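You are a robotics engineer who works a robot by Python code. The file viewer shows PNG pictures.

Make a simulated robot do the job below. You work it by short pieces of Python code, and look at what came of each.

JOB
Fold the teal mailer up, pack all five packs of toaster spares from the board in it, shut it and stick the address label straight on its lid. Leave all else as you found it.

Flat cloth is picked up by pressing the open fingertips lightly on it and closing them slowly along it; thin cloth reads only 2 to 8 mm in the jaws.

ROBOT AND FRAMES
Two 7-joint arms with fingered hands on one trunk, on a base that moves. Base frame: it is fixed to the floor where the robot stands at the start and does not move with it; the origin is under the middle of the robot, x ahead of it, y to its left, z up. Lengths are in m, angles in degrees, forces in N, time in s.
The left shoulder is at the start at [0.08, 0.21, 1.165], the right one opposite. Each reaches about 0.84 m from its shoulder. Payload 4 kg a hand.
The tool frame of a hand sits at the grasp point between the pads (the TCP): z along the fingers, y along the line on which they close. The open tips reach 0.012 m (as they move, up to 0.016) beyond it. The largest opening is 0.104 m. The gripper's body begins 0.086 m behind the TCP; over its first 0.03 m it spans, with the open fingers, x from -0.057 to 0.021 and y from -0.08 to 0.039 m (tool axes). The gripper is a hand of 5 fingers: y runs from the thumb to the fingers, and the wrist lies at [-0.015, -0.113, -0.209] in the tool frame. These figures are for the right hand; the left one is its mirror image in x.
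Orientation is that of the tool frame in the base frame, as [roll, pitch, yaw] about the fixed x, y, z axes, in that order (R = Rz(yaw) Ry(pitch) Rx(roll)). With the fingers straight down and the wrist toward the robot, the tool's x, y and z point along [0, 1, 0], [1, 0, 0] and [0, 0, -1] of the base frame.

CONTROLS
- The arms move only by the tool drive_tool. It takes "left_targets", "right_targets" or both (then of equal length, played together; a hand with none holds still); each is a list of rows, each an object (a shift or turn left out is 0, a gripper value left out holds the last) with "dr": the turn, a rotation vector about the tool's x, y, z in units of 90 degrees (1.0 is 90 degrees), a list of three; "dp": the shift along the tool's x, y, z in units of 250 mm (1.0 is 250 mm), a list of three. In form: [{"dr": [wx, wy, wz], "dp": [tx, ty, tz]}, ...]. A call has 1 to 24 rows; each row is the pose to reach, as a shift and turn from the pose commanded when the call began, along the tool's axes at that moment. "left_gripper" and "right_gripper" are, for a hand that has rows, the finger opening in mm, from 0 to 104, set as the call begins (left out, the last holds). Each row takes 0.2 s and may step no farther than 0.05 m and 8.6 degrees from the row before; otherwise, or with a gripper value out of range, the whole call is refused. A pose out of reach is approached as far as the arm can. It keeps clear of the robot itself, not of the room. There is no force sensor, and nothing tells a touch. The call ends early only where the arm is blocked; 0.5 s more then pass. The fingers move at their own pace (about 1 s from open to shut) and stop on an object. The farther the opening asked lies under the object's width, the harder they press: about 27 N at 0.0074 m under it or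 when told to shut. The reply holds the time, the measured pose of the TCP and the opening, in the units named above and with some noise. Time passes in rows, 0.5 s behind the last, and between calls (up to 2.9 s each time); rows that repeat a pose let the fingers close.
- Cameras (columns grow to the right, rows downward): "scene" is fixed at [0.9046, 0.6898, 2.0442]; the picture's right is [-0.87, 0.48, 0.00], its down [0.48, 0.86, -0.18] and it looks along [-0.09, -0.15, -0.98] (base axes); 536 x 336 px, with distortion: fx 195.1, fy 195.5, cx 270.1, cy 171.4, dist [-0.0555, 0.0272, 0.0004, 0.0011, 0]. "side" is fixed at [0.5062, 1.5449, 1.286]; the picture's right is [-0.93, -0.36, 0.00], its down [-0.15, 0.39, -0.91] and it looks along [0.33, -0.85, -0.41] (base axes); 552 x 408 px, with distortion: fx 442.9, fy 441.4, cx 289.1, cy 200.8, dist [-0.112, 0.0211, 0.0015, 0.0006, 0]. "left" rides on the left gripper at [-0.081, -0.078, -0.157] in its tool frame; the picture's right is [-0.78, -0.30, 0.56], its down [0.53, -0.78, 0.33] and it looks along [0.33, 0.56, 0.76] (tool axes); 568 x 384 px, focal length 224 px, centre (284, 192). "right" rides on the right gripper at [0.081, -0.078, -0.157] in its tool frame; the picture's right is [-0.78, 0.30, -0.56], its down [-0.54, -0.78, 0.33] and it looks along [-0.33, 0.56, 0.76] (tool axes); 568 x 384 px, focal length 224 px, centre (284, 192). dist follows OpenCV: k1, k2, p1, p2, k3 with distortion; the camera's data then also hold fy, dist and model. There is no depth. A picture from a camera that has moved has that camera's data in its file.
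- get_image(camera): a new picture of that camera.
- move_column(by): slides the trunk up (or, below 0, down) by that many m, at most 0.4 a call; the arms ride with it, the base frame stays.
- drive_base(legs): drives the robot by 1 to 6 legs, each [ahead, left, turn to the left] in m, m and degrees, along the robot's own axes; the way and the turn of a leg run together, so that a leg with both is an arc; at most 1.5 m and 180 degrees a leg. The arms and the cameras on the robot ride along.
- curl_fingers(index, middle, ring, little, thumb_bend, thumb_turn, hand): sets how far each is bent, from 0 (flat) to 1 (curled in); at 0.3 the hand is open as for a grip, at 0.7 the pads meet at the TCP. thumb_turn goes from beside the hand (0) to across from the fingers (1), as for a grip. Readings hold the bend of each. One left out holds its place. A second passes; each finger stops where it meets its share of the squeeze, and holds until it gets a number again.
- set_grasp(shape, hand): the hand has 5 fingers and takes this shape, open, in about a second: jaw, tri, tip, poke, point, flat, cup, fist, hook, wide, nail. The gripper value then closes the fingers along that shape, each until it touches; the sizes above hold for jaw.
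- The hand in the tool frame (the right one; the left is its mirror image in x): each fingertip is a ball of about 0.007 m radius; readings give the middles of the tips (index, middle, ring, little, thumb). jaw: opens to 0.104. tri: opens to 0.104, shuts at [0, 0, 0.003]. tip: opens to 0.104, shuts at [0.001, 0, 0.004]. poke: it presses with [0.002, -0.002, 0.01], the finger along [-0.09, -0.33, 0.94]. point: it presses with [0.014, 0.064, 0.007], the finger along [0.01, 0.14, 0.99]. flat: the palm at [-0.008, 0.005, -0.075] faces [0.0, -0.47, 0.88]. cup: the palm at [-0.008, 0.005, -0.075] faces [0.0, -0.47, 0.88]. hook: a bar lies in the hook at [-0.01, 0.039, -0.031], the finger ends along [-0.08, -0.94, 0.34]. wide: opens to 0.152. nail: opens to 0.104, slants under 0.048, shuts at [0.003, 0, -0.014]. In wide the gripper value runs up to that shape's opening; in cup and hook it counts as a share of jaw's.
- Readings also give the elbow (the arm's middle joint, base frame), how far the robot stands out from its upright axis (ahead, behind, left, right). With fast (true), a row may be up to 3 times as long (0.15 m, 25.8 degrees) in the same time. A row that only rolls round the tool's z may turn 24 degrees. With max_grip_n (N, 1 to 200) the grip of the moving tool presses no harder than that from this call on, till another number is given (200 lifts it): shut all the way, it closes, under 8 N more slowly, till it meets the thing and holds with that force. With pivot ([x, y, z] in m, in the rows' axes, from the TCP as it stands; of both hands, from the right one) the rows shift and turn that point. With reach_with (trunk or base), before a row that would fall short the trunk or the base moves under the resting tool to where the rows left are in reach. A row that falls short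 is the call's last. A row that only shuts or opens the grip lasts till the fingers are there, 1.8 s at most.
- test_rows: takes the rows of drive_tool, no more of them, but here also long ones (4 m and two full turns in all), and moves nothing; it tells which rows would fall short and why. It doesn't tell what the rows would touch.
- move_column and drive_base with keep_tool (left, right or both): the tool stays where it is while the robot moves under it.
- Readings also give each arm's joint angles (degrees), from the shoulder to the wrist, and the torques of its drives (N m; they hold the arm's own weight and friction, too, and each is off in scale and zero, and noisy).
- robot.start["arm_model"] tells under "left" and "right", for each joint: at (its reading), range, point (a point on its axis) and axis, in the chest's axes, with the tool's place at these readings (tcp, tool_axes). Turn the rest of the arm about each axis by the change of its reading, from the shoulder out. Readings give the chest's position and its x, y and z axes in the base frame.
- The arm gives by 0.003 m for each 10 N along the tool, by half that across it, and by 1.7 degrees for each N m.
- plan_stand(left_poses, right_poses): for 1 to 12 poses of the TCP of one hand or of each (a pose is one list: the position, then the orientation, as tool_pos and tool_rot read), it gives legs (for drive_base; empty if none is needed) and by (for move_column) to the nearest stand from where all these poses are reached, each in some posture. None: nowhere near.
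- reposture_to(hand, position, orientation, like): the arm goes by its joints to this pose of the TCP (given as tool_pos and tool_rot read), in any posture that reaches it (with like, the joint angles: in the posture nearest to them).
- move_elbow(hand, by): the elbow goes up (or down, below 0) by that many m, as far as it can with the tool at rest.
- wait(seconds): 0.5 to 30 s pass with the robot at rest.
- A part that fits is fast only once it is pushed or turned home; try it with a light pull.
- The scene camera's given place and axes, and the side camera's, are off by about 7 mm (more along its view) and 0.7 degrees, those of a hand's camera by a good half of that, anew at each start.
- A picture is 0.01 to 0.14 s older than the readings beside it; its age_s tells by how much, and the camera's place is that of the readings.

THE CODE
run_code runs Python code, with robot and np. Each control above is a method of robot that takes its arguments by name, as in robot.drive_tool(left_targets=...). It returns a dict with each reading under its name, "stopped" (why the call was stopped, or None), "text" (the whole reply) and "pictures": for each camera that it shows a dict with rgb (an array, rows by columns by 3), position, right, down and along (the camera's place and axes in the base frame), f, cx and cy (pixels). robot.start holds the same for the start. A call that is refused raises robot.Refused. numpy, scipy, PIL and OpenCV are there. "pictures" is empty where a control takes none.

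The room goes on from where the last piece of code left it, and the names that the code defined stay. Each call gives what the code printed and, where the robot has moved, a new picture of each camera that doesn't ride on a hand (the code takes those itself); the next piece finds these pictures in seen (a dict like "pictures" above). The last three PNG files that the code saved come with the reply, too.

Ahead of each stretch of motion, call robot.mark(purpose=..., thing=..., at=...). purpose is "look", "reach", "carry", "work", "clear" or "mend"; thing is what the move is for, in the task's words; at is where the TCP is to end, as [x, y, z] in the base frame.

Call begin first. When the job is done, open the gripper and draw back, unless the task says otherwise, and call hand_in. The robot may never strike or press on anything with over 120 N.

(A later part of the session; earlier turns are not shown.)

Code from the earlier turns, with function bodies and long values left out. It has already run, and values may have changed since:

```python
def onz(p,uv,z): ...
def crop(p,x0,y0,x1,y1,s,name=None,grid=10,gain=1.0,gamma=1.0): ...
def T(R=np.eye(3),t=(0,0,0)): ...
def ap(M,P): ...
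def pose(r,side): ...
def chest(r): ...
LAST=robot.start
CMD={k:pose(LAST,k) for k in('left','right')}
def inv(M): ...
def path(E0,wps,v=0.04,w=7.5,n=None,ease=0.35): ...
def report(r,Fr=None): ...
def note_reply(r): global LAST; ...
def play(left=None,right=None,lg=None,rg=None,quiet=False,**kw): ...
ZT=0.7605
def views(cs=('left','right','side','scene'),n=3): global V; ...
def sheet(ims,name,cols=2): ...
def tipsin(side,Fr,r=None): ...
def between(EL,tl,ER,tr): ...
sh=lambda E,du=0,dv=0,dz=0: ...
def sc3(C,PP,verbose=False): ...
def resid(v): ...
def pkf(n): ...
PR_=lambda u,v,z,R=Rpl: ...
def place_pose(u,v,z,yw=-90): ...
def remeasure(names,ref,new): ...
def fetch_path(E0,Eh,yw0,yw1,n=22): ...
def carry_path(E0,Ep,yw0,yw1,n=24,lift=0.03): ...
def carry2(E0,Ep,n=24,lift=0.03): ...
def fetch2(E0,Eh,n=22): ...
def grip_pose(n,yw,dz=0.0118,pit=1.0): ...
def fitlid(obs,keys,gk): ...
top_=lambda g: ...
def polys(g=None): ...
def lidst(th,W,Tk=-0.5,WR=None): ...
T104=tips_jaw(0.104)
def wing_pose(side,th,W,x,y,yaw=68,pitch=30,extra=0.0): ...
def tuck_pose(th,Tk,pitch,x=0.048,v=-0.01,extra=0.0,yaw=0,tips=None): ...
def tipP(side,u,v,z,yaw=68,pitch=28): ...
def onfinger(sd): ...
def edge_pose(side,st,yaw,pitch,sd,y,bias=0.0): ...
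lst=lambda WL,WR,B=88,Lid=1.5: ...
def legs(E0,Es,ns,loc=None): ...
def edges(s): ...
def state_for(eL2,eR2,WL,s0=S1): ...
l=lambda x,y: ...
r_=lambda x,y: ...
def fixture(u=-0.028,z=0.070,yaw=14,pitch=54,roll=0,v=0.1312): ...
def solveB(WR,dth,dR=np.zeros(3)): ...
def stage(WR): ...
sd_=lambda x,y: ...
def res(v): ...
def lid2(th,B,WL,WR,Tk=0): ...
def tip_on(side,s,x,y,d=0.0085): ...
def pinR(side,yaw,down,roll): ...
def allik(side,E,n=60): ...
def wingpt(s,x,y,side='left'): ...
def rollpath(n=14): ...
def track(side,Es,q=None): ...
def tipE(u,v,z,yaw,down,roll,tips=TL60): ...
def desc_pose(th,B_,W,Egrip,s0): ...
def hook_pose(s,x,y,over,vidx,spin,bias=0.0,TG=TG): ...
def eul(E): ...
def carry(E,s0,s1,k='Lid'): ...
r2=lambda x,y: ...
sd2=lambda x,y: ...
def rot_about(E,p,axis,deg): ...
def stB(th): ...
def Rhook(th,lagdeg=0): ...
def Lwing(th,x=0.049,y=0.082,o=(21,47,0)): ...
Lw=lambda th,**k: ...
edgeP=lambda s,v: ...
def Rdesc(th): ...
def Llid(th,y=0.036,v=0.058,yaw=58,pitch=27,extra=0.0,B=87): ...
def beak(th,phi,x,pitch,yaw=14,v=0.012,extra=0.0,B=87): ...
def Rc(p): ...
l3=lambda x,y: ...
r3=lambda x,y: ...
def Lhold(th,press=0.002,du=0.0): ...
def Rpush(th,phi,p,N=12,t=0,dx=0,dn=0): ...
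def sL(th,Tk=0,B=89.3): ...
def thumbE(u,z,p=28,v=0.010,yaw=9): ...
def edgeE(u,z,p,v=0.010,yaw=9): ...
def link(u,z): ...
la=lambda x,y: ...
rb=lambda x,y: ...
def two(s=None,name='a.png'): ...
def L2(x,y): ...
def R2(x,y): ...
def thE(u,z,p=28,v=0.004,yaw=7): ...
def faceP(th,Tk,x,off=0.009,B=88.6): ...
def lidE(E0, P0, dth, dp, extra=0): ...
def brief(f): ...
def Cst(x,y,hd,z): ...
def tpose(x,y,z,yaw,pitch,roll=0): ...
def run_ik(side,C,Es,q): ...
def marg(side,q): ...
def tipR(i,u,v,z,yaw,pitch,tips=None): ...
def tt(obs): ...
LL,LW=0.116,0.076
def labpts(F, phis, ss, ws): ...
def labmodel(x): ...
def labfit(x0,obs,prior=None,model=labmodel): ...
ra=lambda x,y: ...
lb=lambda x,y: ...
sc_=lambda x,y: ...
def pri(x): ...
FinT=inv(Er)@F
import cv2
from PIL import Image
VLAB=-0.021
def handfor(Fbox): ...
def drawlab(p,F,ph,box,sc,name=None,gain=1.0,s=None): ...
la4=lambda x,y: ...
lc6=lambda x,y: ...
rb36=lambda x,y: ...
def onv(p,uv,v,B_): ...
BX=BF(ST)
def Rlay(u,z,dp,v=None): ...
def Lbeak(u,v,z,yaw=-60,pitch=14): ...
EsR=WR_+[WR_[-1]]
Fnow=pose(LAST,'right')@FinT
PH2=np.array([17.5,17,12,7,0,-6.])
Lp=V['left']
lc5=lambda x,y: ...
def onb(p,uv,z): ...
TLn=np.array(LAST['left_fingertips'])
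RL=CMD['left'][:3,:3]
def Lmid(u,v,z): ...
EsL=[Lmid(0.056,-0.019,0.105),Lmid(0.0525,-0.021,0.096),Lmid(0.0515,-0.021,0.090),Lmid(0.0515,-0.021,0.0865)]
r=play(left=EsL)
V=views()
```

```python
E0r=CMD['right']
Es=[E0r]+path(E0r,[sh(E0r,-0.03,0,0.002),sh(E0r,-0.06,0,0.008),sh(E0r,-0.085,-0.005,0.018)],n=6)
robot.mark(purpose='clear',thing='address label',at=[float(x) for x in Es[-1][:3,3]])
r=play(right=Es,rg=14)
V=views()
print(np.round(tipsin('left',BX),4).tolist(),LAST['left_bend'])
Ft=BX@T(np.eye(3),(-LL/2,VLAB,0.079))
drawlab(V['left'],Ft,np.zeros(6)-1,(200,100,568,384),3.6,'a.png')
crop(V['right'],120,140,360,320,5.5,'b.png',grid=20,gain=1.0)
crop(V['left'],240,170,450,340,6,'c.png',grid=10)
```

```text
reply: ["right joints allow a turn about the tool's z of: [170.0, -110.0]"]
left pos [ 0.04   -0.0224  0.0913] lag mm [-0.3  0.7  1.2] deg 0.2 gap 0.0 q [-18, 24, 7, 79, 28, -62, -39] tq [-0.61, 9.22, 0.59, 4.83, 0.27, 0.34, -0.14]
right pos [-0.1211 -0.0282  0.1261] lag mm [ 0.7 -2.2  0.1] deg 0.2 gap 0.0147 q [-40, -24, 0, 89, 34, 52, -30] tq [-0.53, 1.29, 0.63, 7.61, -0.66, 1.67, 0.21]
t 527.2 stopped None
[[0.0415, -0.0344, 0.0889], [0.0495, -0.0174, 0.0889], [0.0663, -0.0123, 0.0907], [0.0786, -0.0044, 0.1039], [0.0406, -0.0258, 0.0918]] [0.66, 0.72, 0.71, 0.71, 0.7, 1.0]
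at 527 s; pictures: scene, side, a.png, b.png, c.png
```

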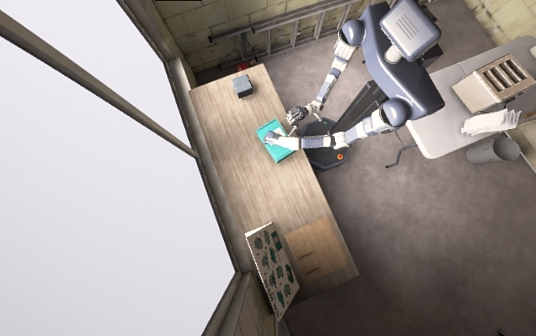

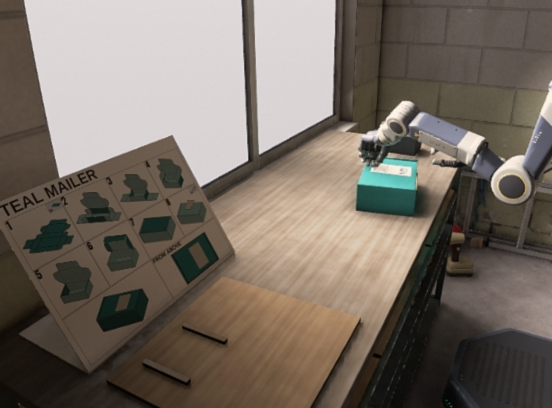

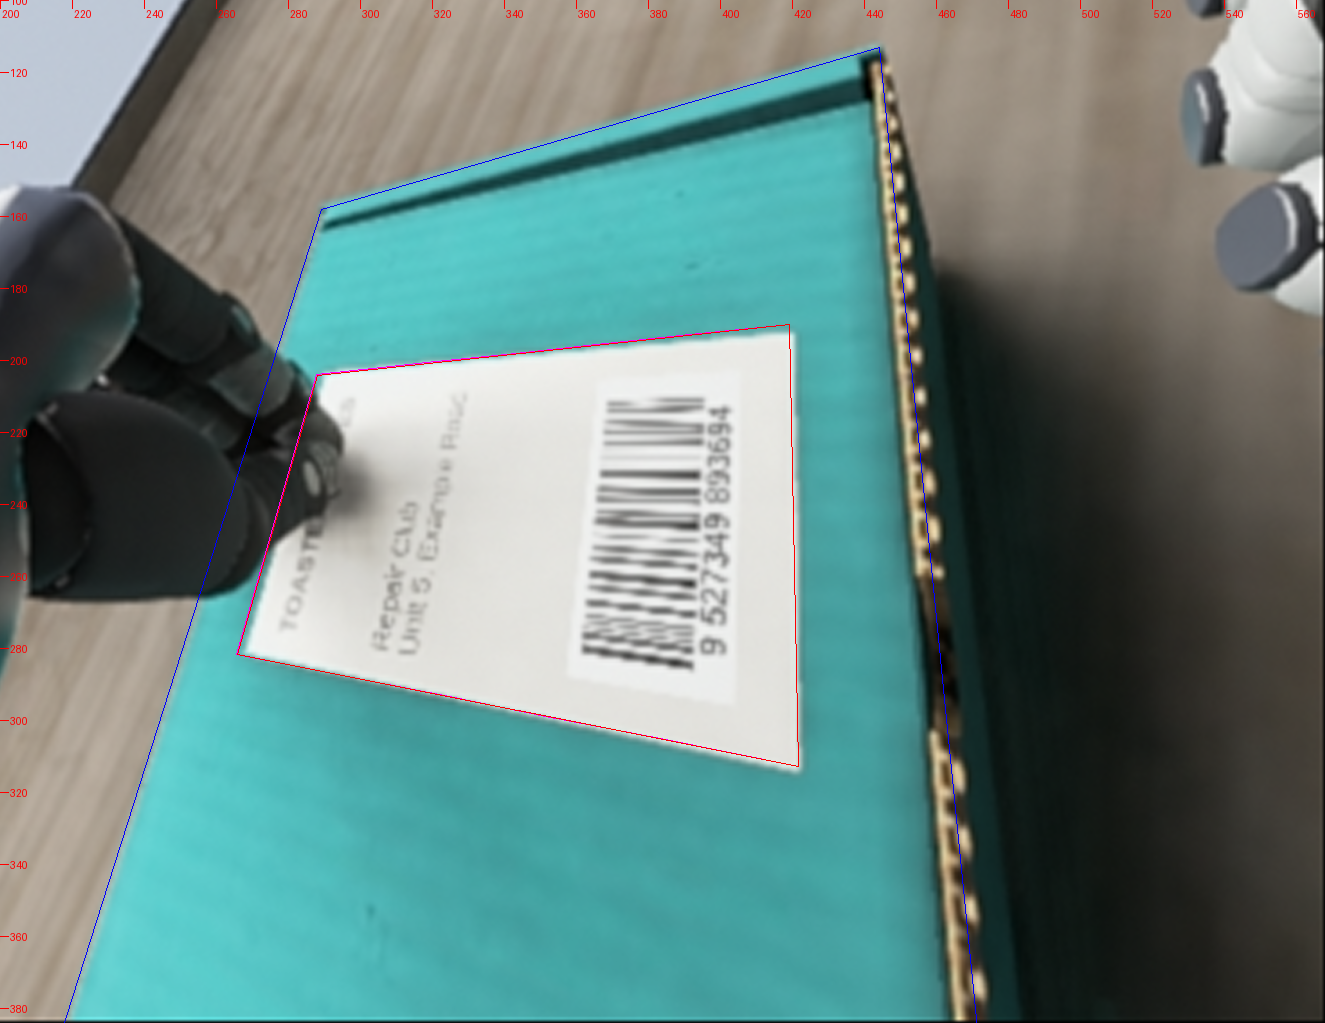

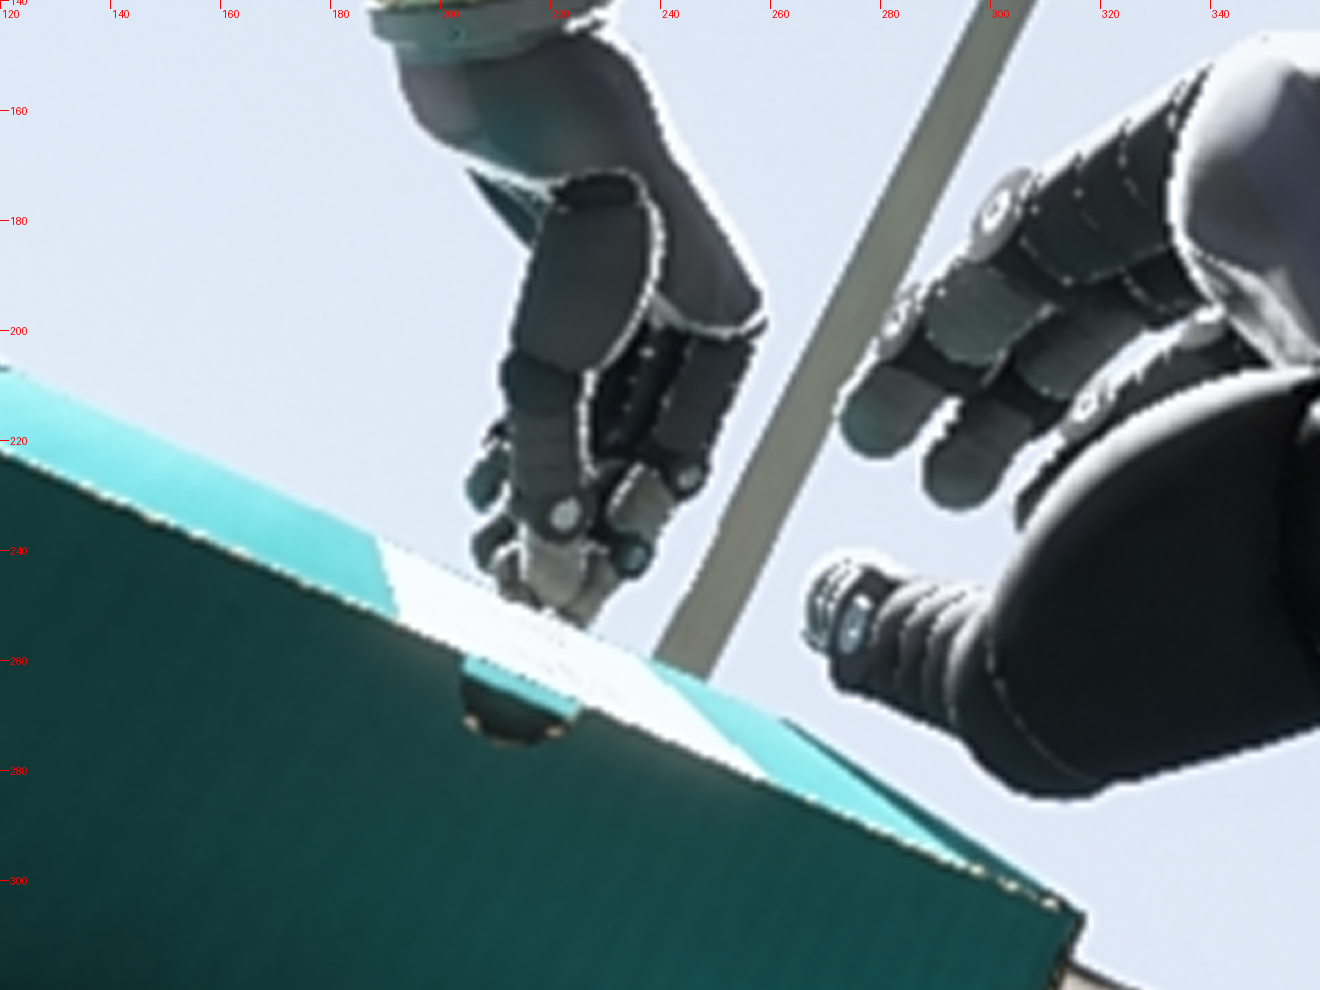

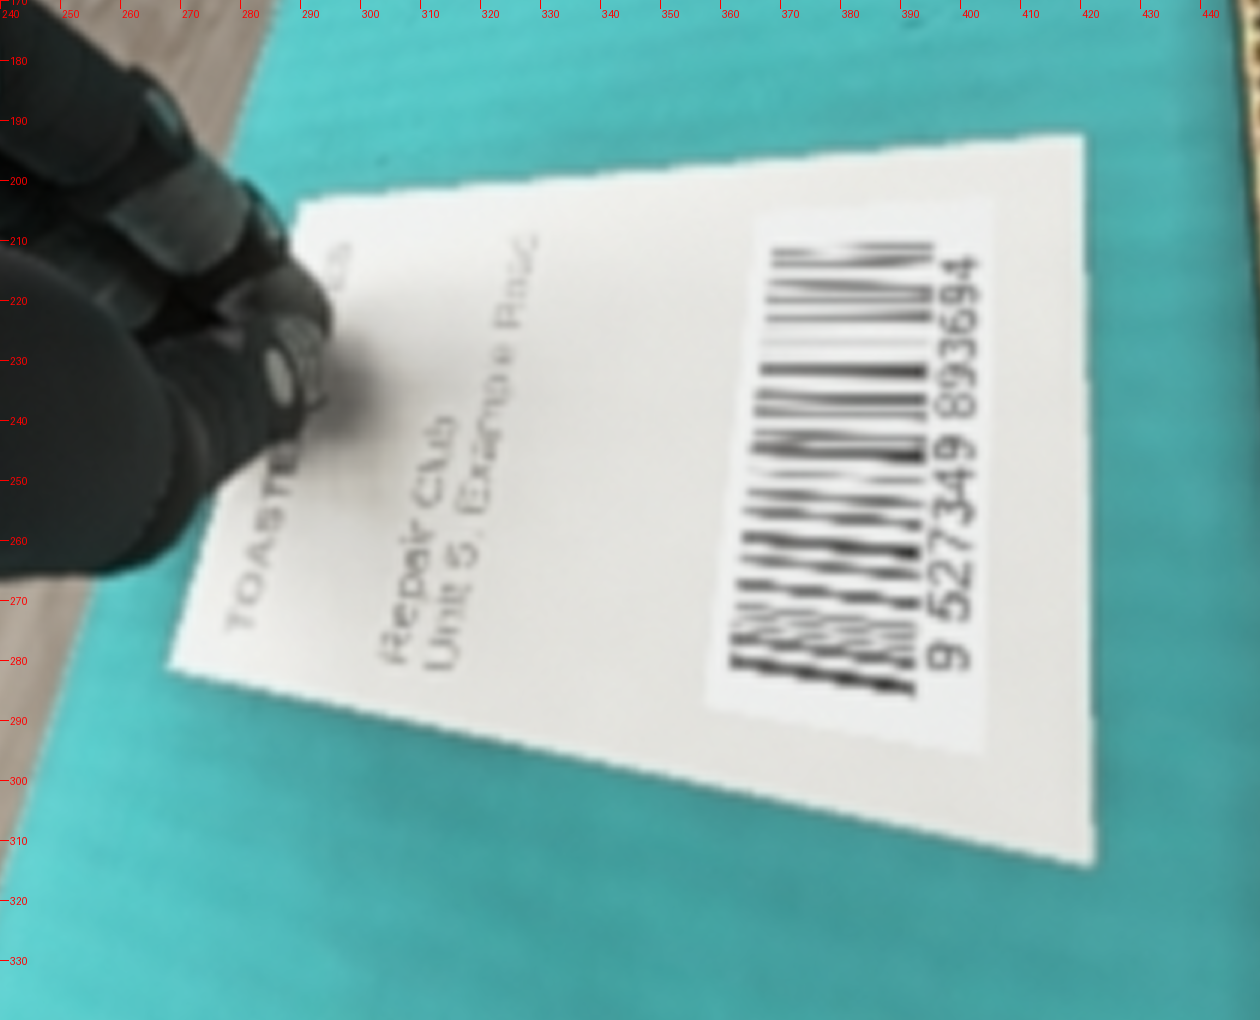

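```python
TLn=np.array(LAST['left_fingertips'])
zs=lambda u:0.0889+0.036*(u-0.05)
us=[0.0495,0.033,0.014,-0.006,-0.025,-0.044]; vs=[-0.0178]+[-0.0135]*5
Es=[Lmid(us[0],vs[0],zs(us[0])-0.0045)]*2
for i in range(1,6):
    Es+=[Lmid(us[i-1]-0.002,vs[i-1],zs(us[i-1])+0.005),Lmid(us[i]+0.001,vs[i],zs(us[i])+0.006)]+[Lmid(us[i],vs[i],zs(us[i])-0.0045)]*2
print(np.round(ap(inv(BX)@CMD['left'],TLn[1]),4),len(Es))
print(between(Es[-1],TLn*[-1,1,1],CMD['right'],np.array(LAST['right_fingertips'])))
robot.mark(purpose='work',thing='address label',at=[float(x) for x in Es[-1][:3,3]])
r=play(left=Es)
V=views()
print(np.round(tipsin('left',BX),4).tolist(),LAST['left_bend'])
drawlab(V['left'],Ft,np.zeros(6)-1,(100,80,468,384),3.6,'a.png')
crop(V['right'],120,140,360,320,5.5,'b.png',grid=20,gain=1.0)
```

```text
[[ 0.0498 -0.0181  0.0877]] 22
L thumb - R indexT 28 mm
reply: ["left joints allow a turn about the tool's z of: [180.0, -210.0]"]
left pos [-0.0534 -0.0189  0.0868] lag mm [ 0.2 -0.3  3.4] deg 0.6 gap 0.0 q [-24, 9, 4, 97, 23, -60, -29] tq [-1.36, 3.91, 0.1, 3.59, 0.1, -0.43, -0.12]
right pos [-0.1212 -0.0279  0.1262] lag mm [ 0.6 -1.9  0.2] deg 0.3 gap 0.0147 q [-40, -24, 0, 89, 33, 52, -30] tq [-0.51, 1.31, 0.72, 7.59, -0.68, 1.5, 0.23]
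t 531.8 stopped None
[[-0.0512, -0.0313, 0.0845], [-0.045, -0.0128, 0.0852], [-0.0273, -0.0083, 0.0879], [-0.0149, -0.0007, 0.0997], [-0.0499, -0.024, 0.0886]] [0.65, 0.73, 0.71, 0.71, 0.7, 1.0]
at 532 s; pictures: scene, side, a.png, b.png
```

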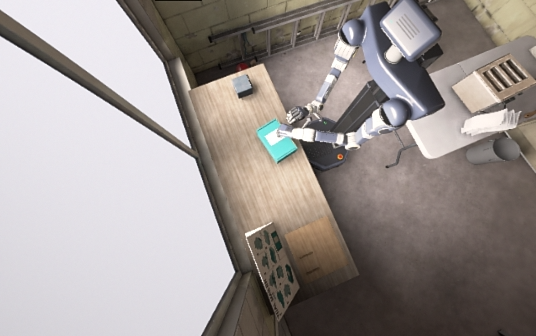

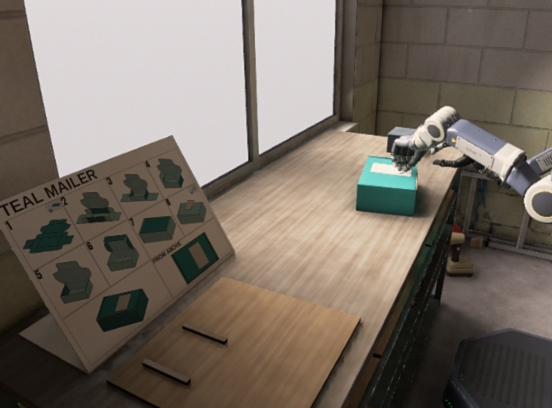

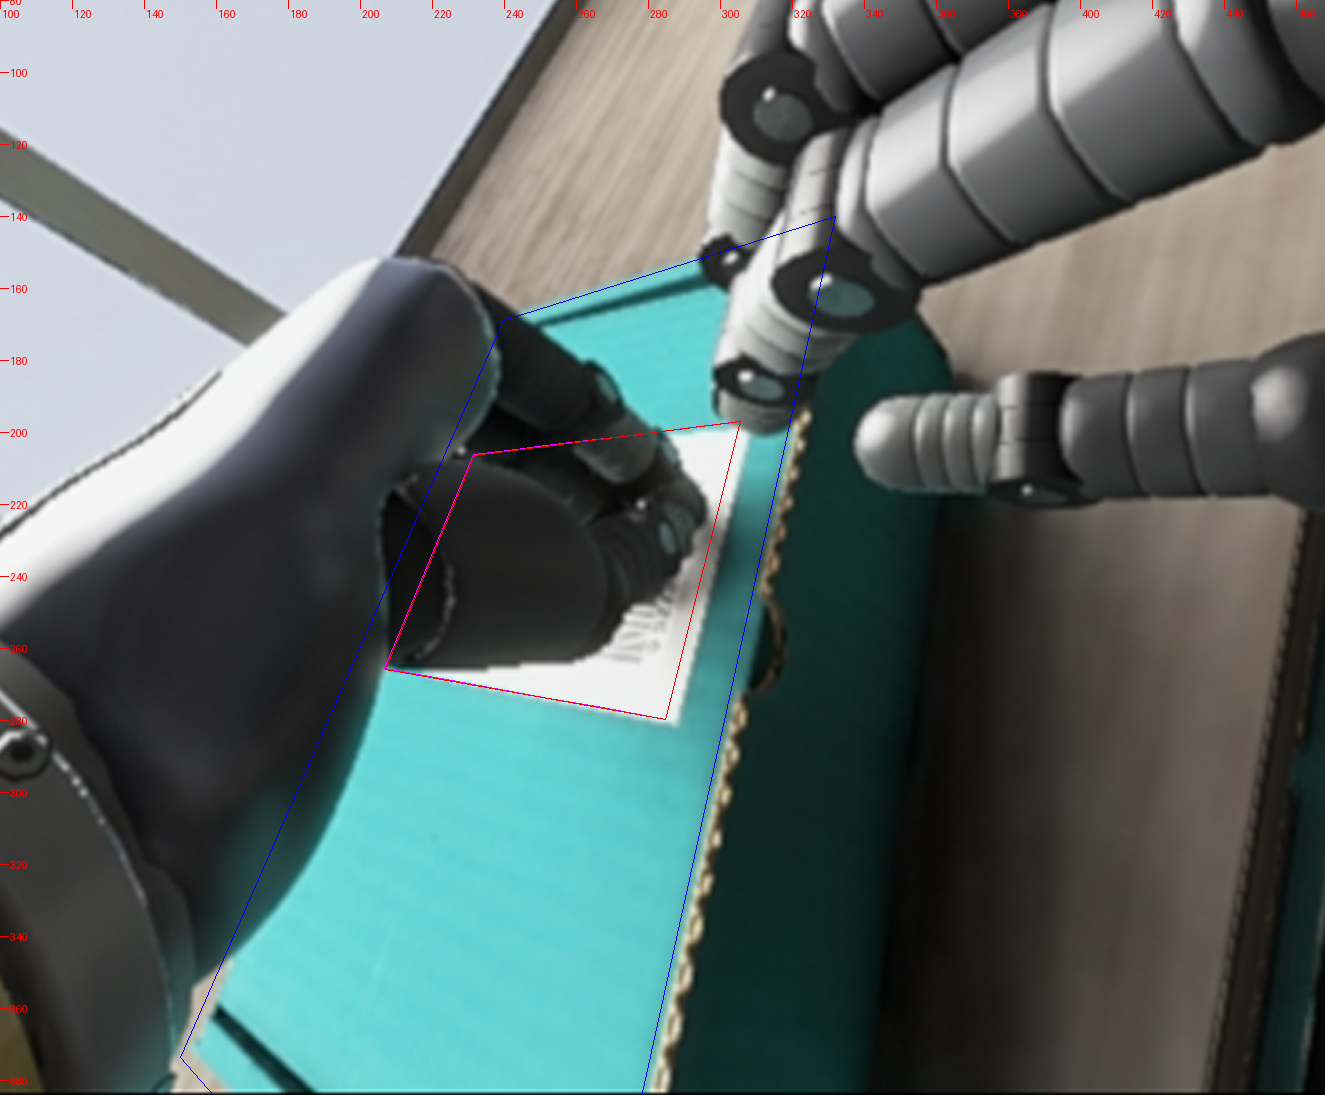

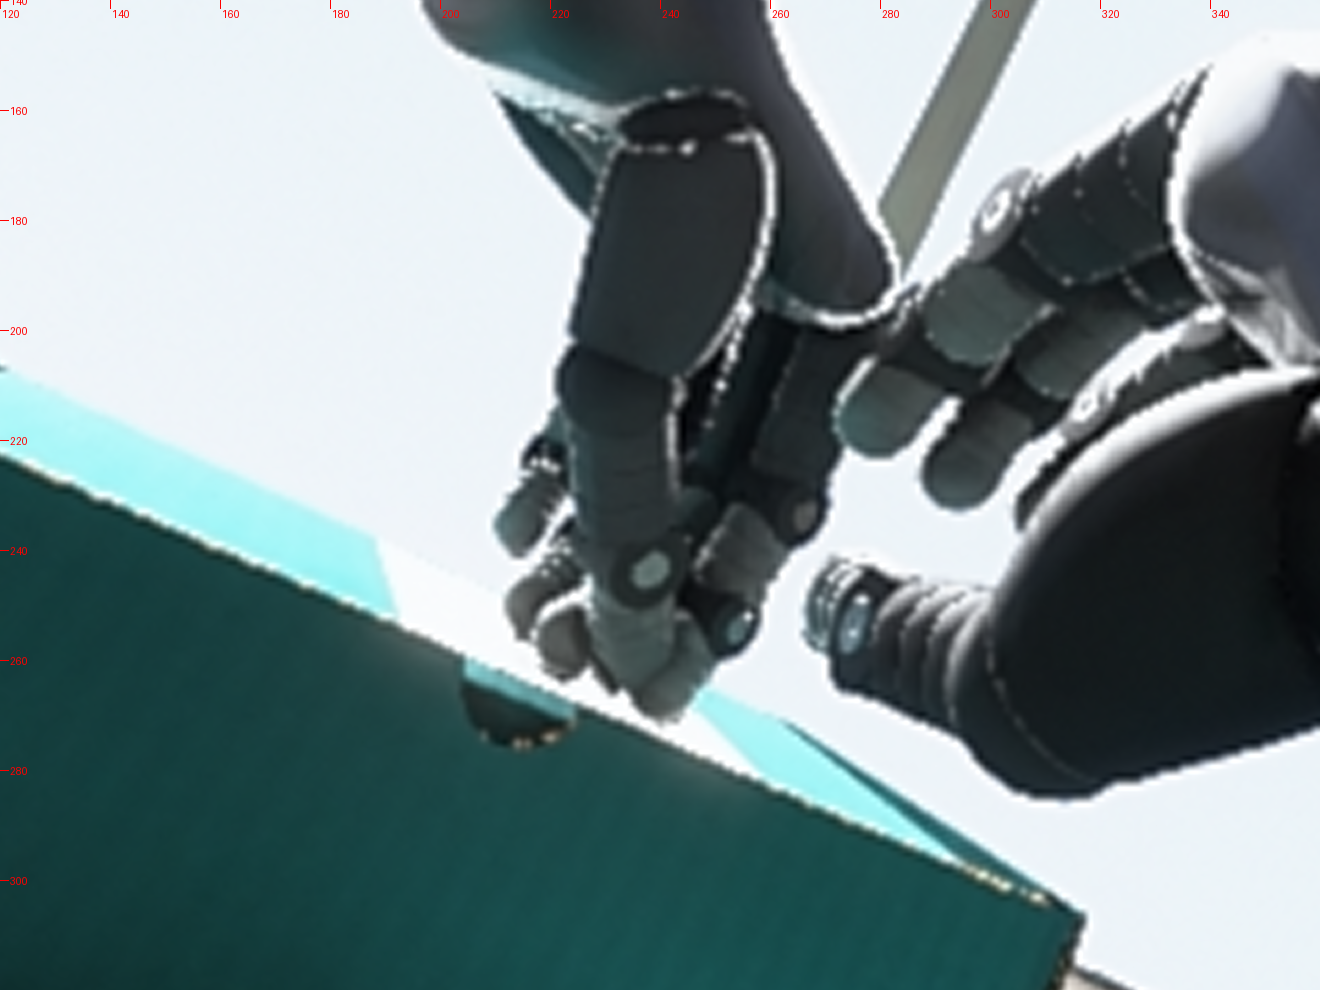

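```python
EL0=CMD['left']; ER0=CMD['right']
EL1=sh(EL0,0.008,0.02,0.05); EL2=sh(EL0,0.045,0.17,0.125)
ER1=sh(ER0,-0.012,-0.03,0.015); ER2=sh(ER0,-0.02,-0.15,0.075)
EsL1=path(EL0,[sh(EL0,0,0.002,0.018),EL1],n=3,ease=0.1); EsR1=path(ER0,[ER1],n=3,ease=0.1)
EsL2=path(EL1,[EL2],n=7); EsR2=path(ER1,[ER2],n=7)
for a,b in zip(EsL1+EsL2,EsR1+EsR2): print(between(a,np.array(T104),b,np.array(T104)),end='; ')
for sd,Es in (('left',EsL1+EsL2),('right',EsR1+EsR2)):
    o=run_ik(sd,chest(LAST),Es,np.array(LAST[sd+'_joint angles'],float)); print(sd,np.round(o[-1][0]),max(t[1] for t in o))
robot.mark(purpose='clear',thing='teal mailer',at=[float(x) for x in EL2[:3,3]])
r=play(left=EsL1,right=EsR1,rg=104,quiet=True)
r=play(left=EsL2,right=EsR2,lg=104)
V=views(n=4)
drawlab(V['left'],Ft,np.zeros(6)-1,(240,60,568,384),4,'a.png')
crop(V['right'],0,120,400,384,3.4,'b.png',grid=20)
a=crop(V['side'],340,140,450,230,8,grid=10); b=crop(V['scene'],220,60,320,180,6,grid=10); sheet([a,b],'c.png')
```

```text
L palm - R indexT 22 mm; L palm - R indexT 38 mm; L index1 - R indexT 59 mm; L index1 - R indexT 79 mm; L index1 - R indexT 108 mm; L index1 - R indexT 145 mm; L index2 - R indexT 185 mm; L indexT - R indexT 225 mm; L indexT - R indexT 260 mm; L forearm - R camera 284 mm; left [ -2.  22.  17. 109.  38. -99. -45.] 6.634151482788999e-06
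right [-50. -43.  30. 105.  30.  41.  -6.] 0.0001830211373949304
reply: ["left joints allow a turn about the tool's z of: [190.0, -220.0]", "right joints allow a turn about the tool's z of: [170.0, -110.0]"]
reply: ["left joints allow a turn about the tool's z of: [180.0, -260.0]", "right joints allow a turn about the tool's z of: [150.0, -200.0]"]
left pos [-0.0087  0.1528  0.2086] lag mm [-0.1  1.4  0.2] deg 0.2 gap 0.1035 q [-3, 22, 19, 110, 38, -100, -45] tq [-0.56, 8.05, 0.38, 4.4, 0.71, 0.62, -0.09]
right pos [-0.1403 -0.1758  0.2024] lag mm [1.5 0.3 1.4] deg 0.2 gap 0.1042 q [-51, -43, 30, 106, 31, 41, -7] tq [0.28, -2.54, 2.1, 7.42, -0.17, 1.89, 0.16]
t 534.9 stopped None
at 535 s; pictures: scene, side, a.png, b.png, c.png
```

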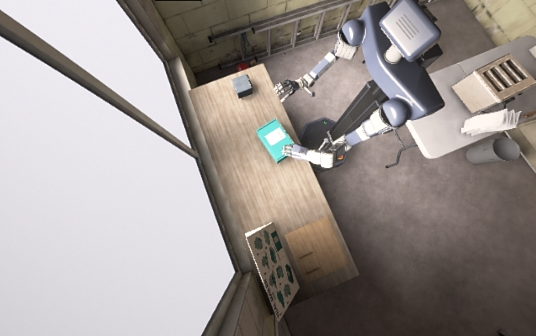

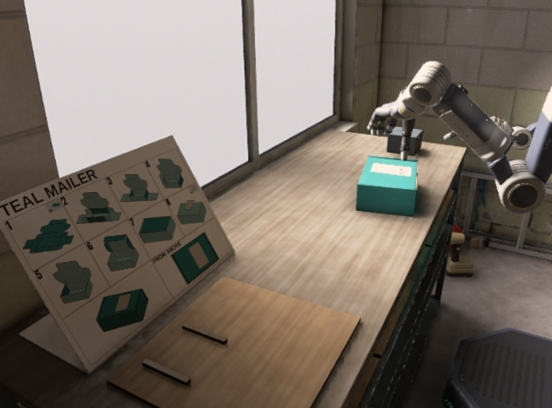

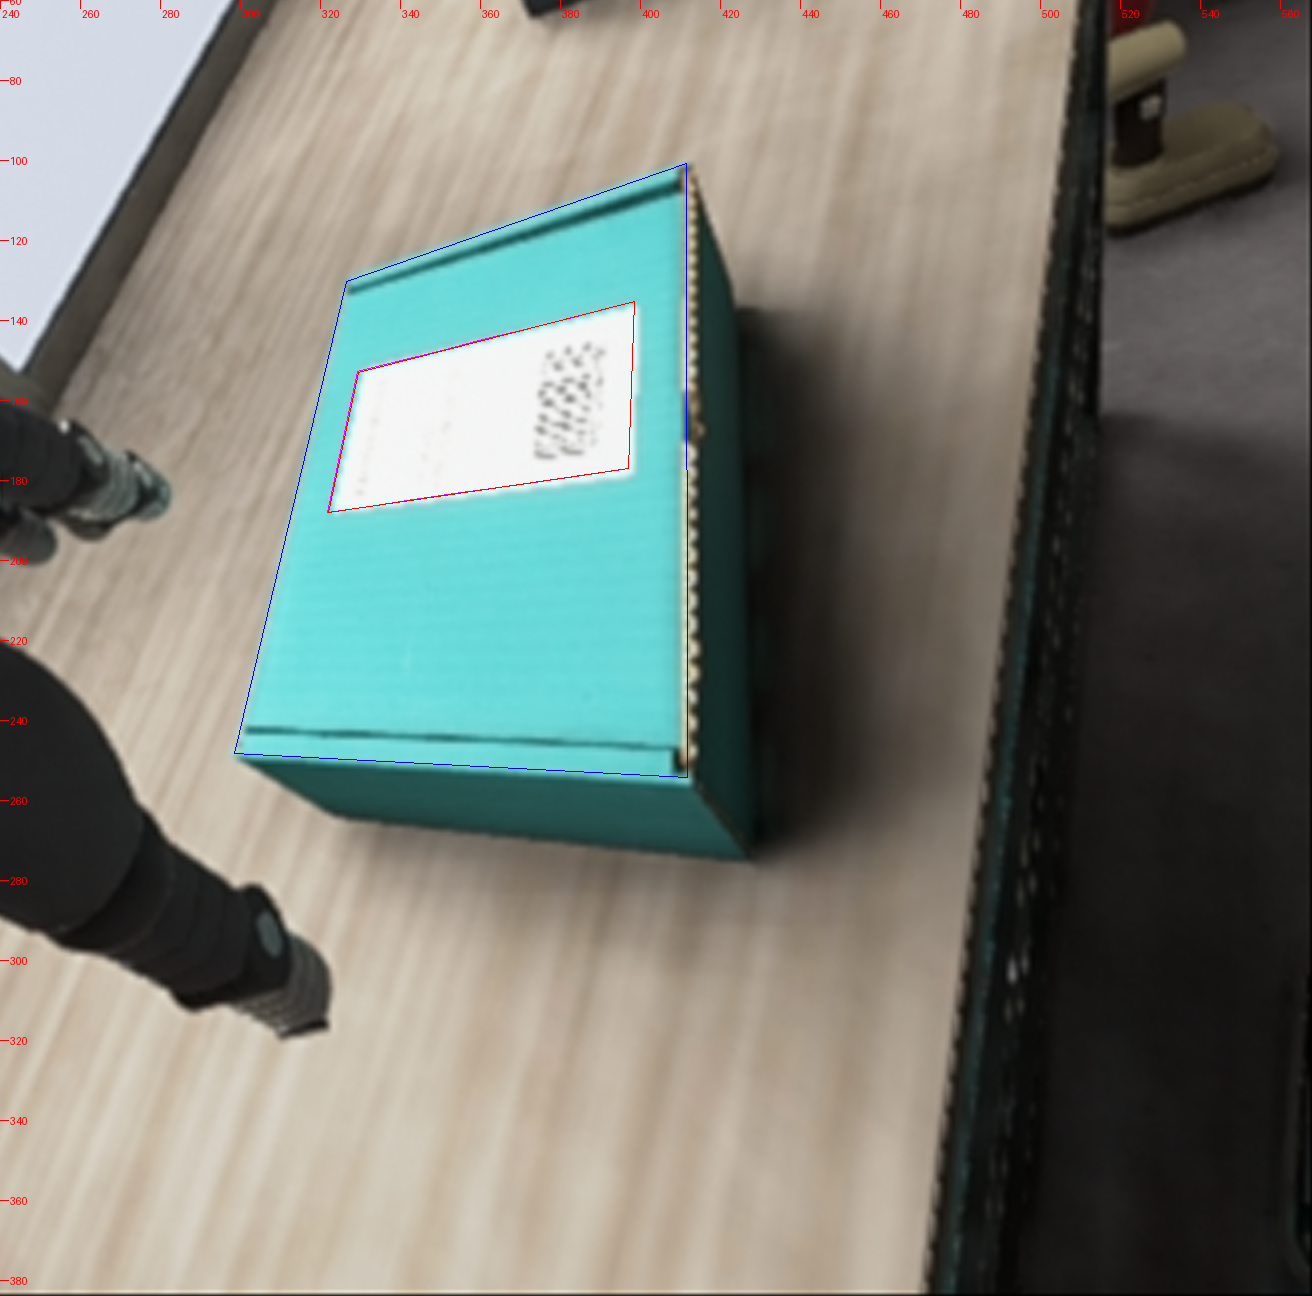

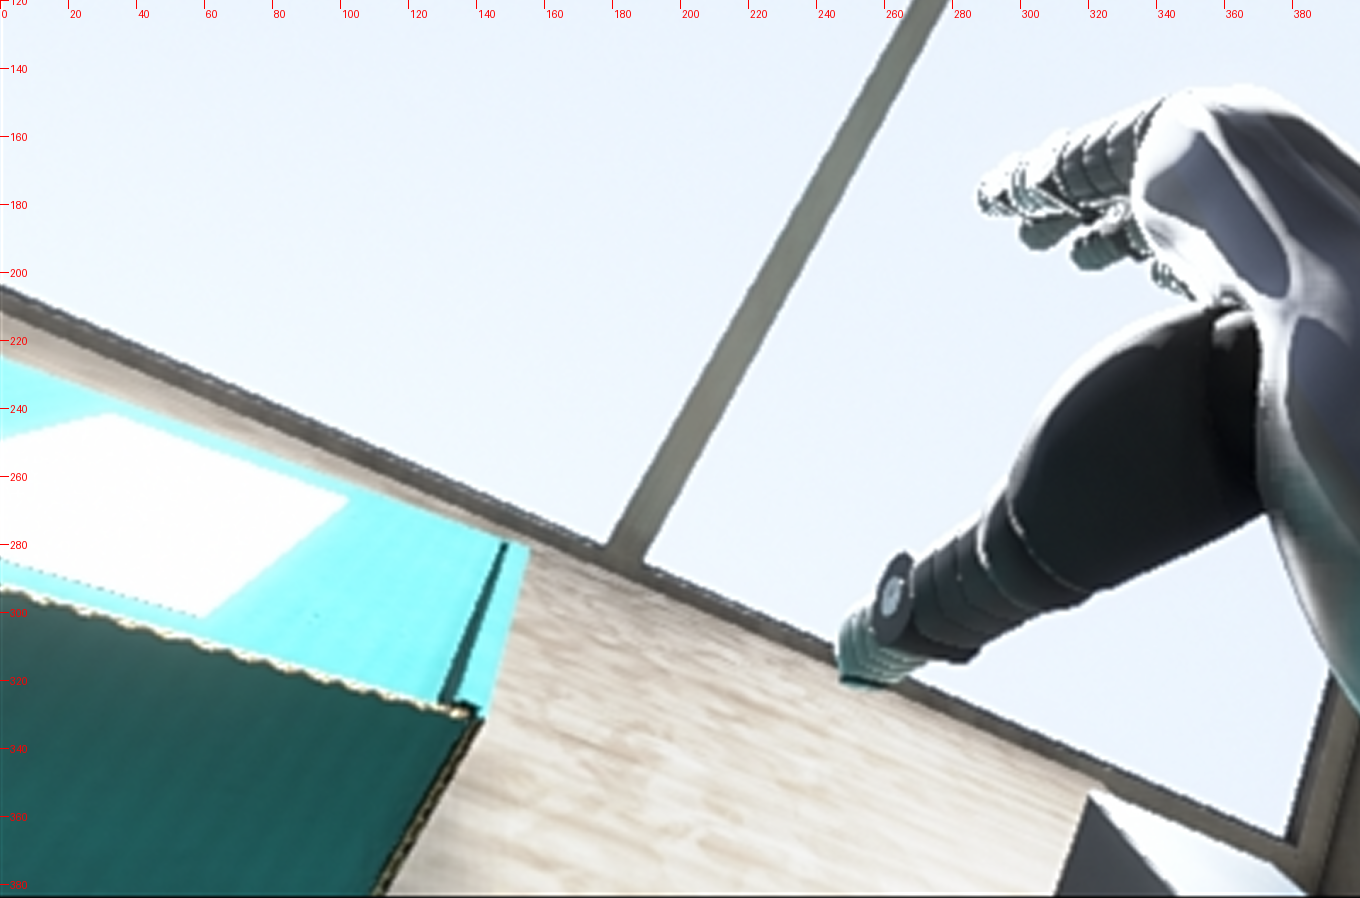

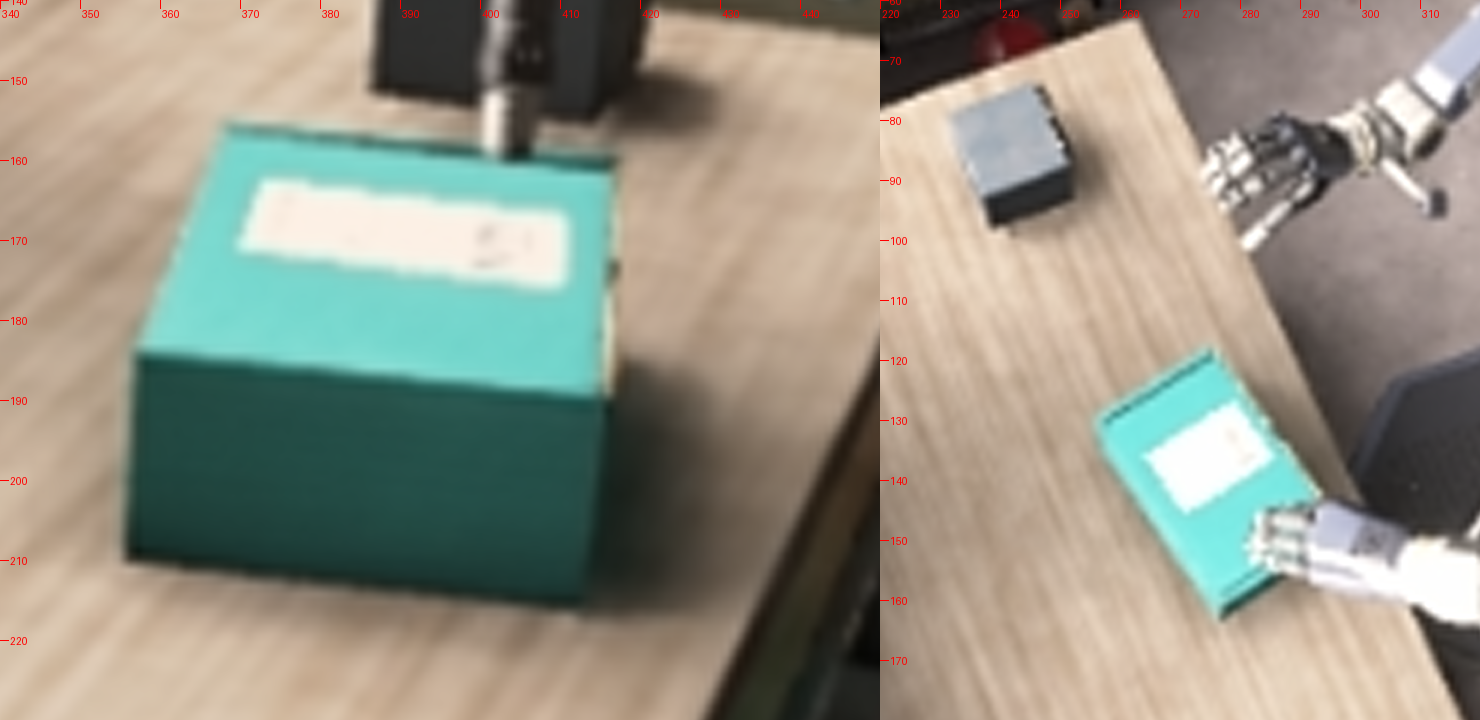

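```python
Lp=V['left']
g=Lp['rgb'].astype(float); m=(g.min(2)>185)&(np.abs(g[...,0]-g[...,1])<40)
m[:120]=0; m[200:]=0; m[:,:315]=0; m[:,405:]=0
cs,_=cv2.findContours(m.astype(np.uint8),cv2.RETR_EXTERNAL,cv2.CHAIN_APPROX_NONE); c=max(cs,key=cv2.contourArea)[:,0,:].astype(float)
Q=np.array([ap(inv(BX),onz(Lp,uv,ZT+0.0785))[0] for uv in c])
for nm,sel in (('left',(Q[:,1]>0.008)&(abs(Q[:,0])<0.048)),('right',(Q[:,1]<-0.048)&(abs(Q[:,0])<0.048))):
    k=np.polyfit(Q[sel,0],Q[sel,1],1); print(nm,'edge skew deg',round(np.degrees(k[0]),2),'v',round(k[1],4))
print('u range',np.round([Q[:,0].min(),Q[:,0].max()],4))
st=robot.start['pictures']
a=Image.fromarray(np.asarray(st['scene']['rgb']).astype(np.uint8)).resize((1072,672)); b=Image.fromarray(np.asarray(V['scene']['rgb']).astype(np.uint8)).resize((1072,672))
c_=Image.fromarray(np.asarray(st['side']['rgb']).astype(np.uint8)).resize((1072,792)); d_=Image.fromarray(np.asarray(V['side']['rgb']).astype(np.uint8)).resize((1072,792))
sheet([a,b,c_,d_],'a.png')
```

```text
left edge skew deg -1.84 v 0.0178
right edge skew deg -1.99 v -0.0566
u range [-0.06    0.0558]
at 535 s; pictures: none, as the robot has not moved
```

```python
def onlid(uv):
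    z=0.0785
    for _ in range(4):
        q=ap(inv(BX),onz(Lp,uv,ZT+z))[0]; z=0.0786+0.036*q[0]
    return q
Q=np.array([onlid(uv) for uv in c])
for nm,sel in (('left',(Q[:,1]>0.008)&(abs(Q[:,0])<0.048)),('right',(Q[:,1]<-0.048)&(abs(Q[:,0])<0.048))):
    k=np.polyfit(Q[sel,0],Q[sel,1],1); print(nm,'edge skew deg',round(np.degrees(k[0]),2),'v',round(k[1],4))
for nm,sel in (('far',(Q[:,0]>0.048)&(abs(Q[:,1]+0.02)<0.03)),('near',(Q[:,0]<-0.048)&(abs(Q[:,1]+0.02)<0.03))):
    k=np.polyfit(Q[sel,1],Q[sel,0],1); print(nm,'edge skew deg',round(-np.degrees(k[0]),2),'u',round(Q[sel,0].mean(),4))
f_=lambda p,sz:Image.fromarray(np.clip(np.asarray(p['rgb']),0,255).astype(np.uint8)).resize(sz)
sheet([f_(st['scene'],(804,504)),f_(V['scene'],(804,504))],'a.png')
sheet([f_(st['side'],(828,612)),f_(V['side'],(828,612))],'b.png')
```

```text
left edge skew deg -0.35 v 0.0179
right edge skew deg -0.01 v -0.0565
far edge skew deg -0.48 u 0.0532
near edge skew deg -0.59 u -0.0588
at 535 s; pictures: a.png, b.png
```

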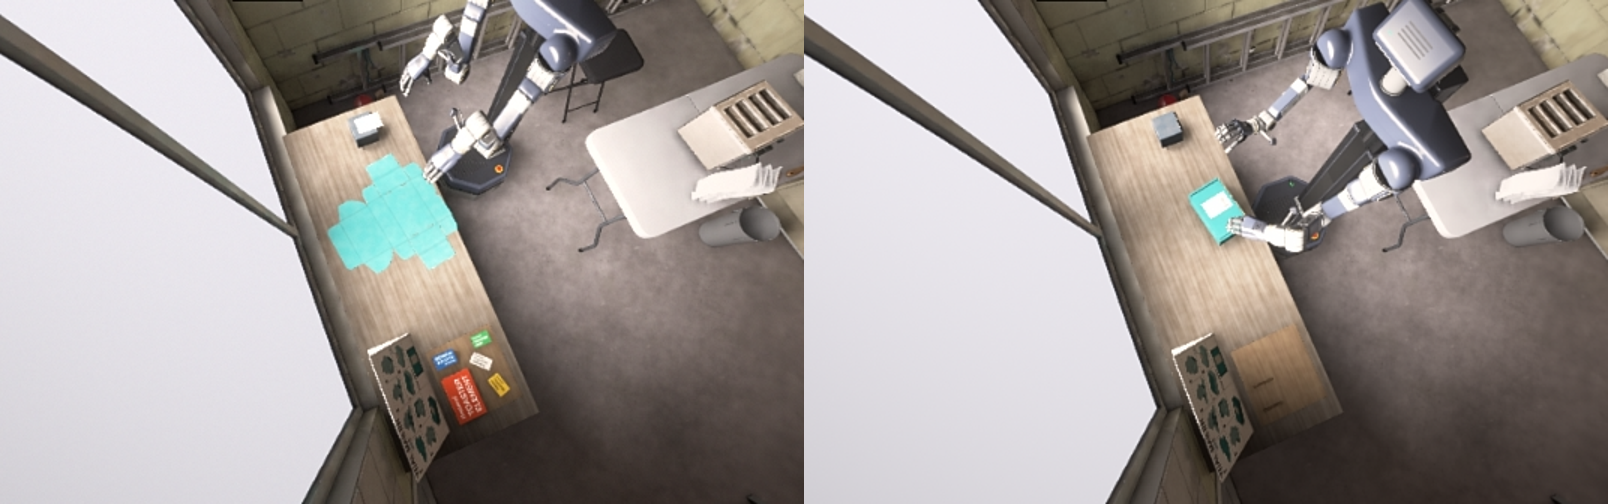

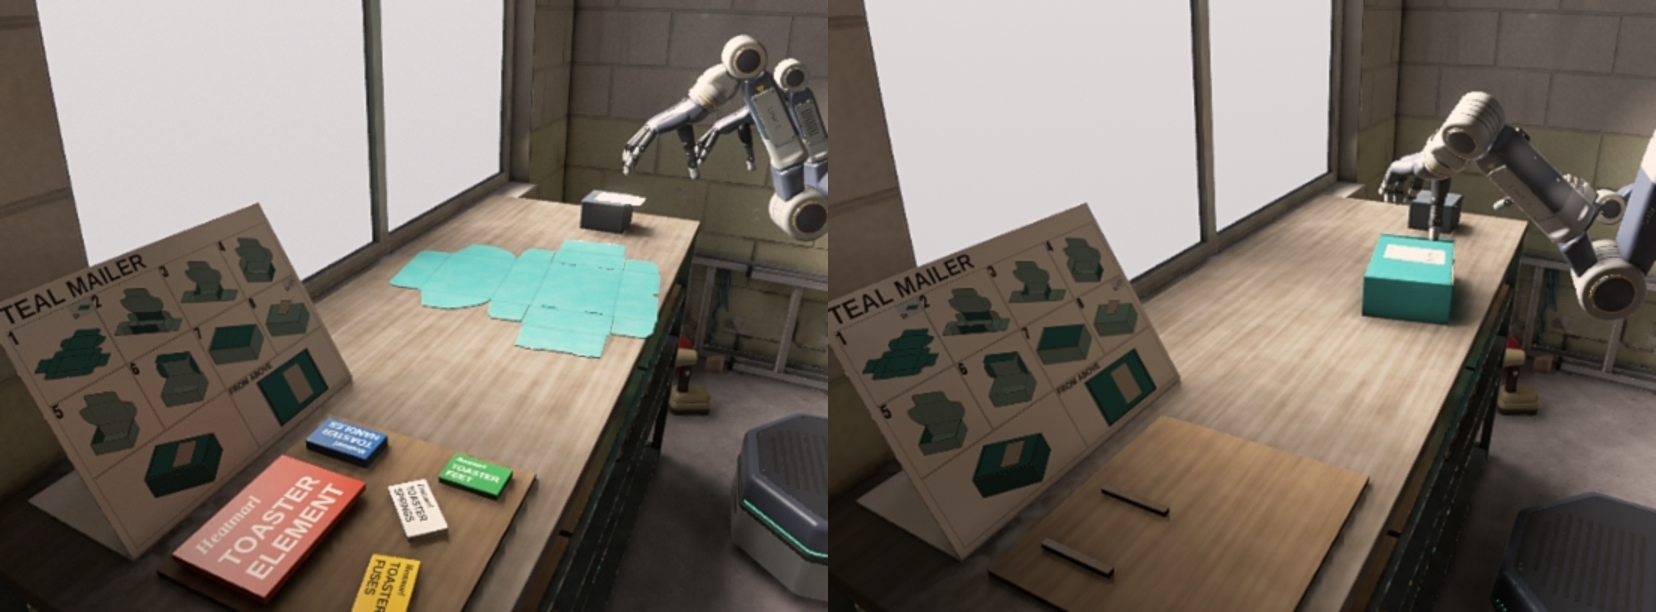

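Request:
hand_in()

```text
Handed in.
```

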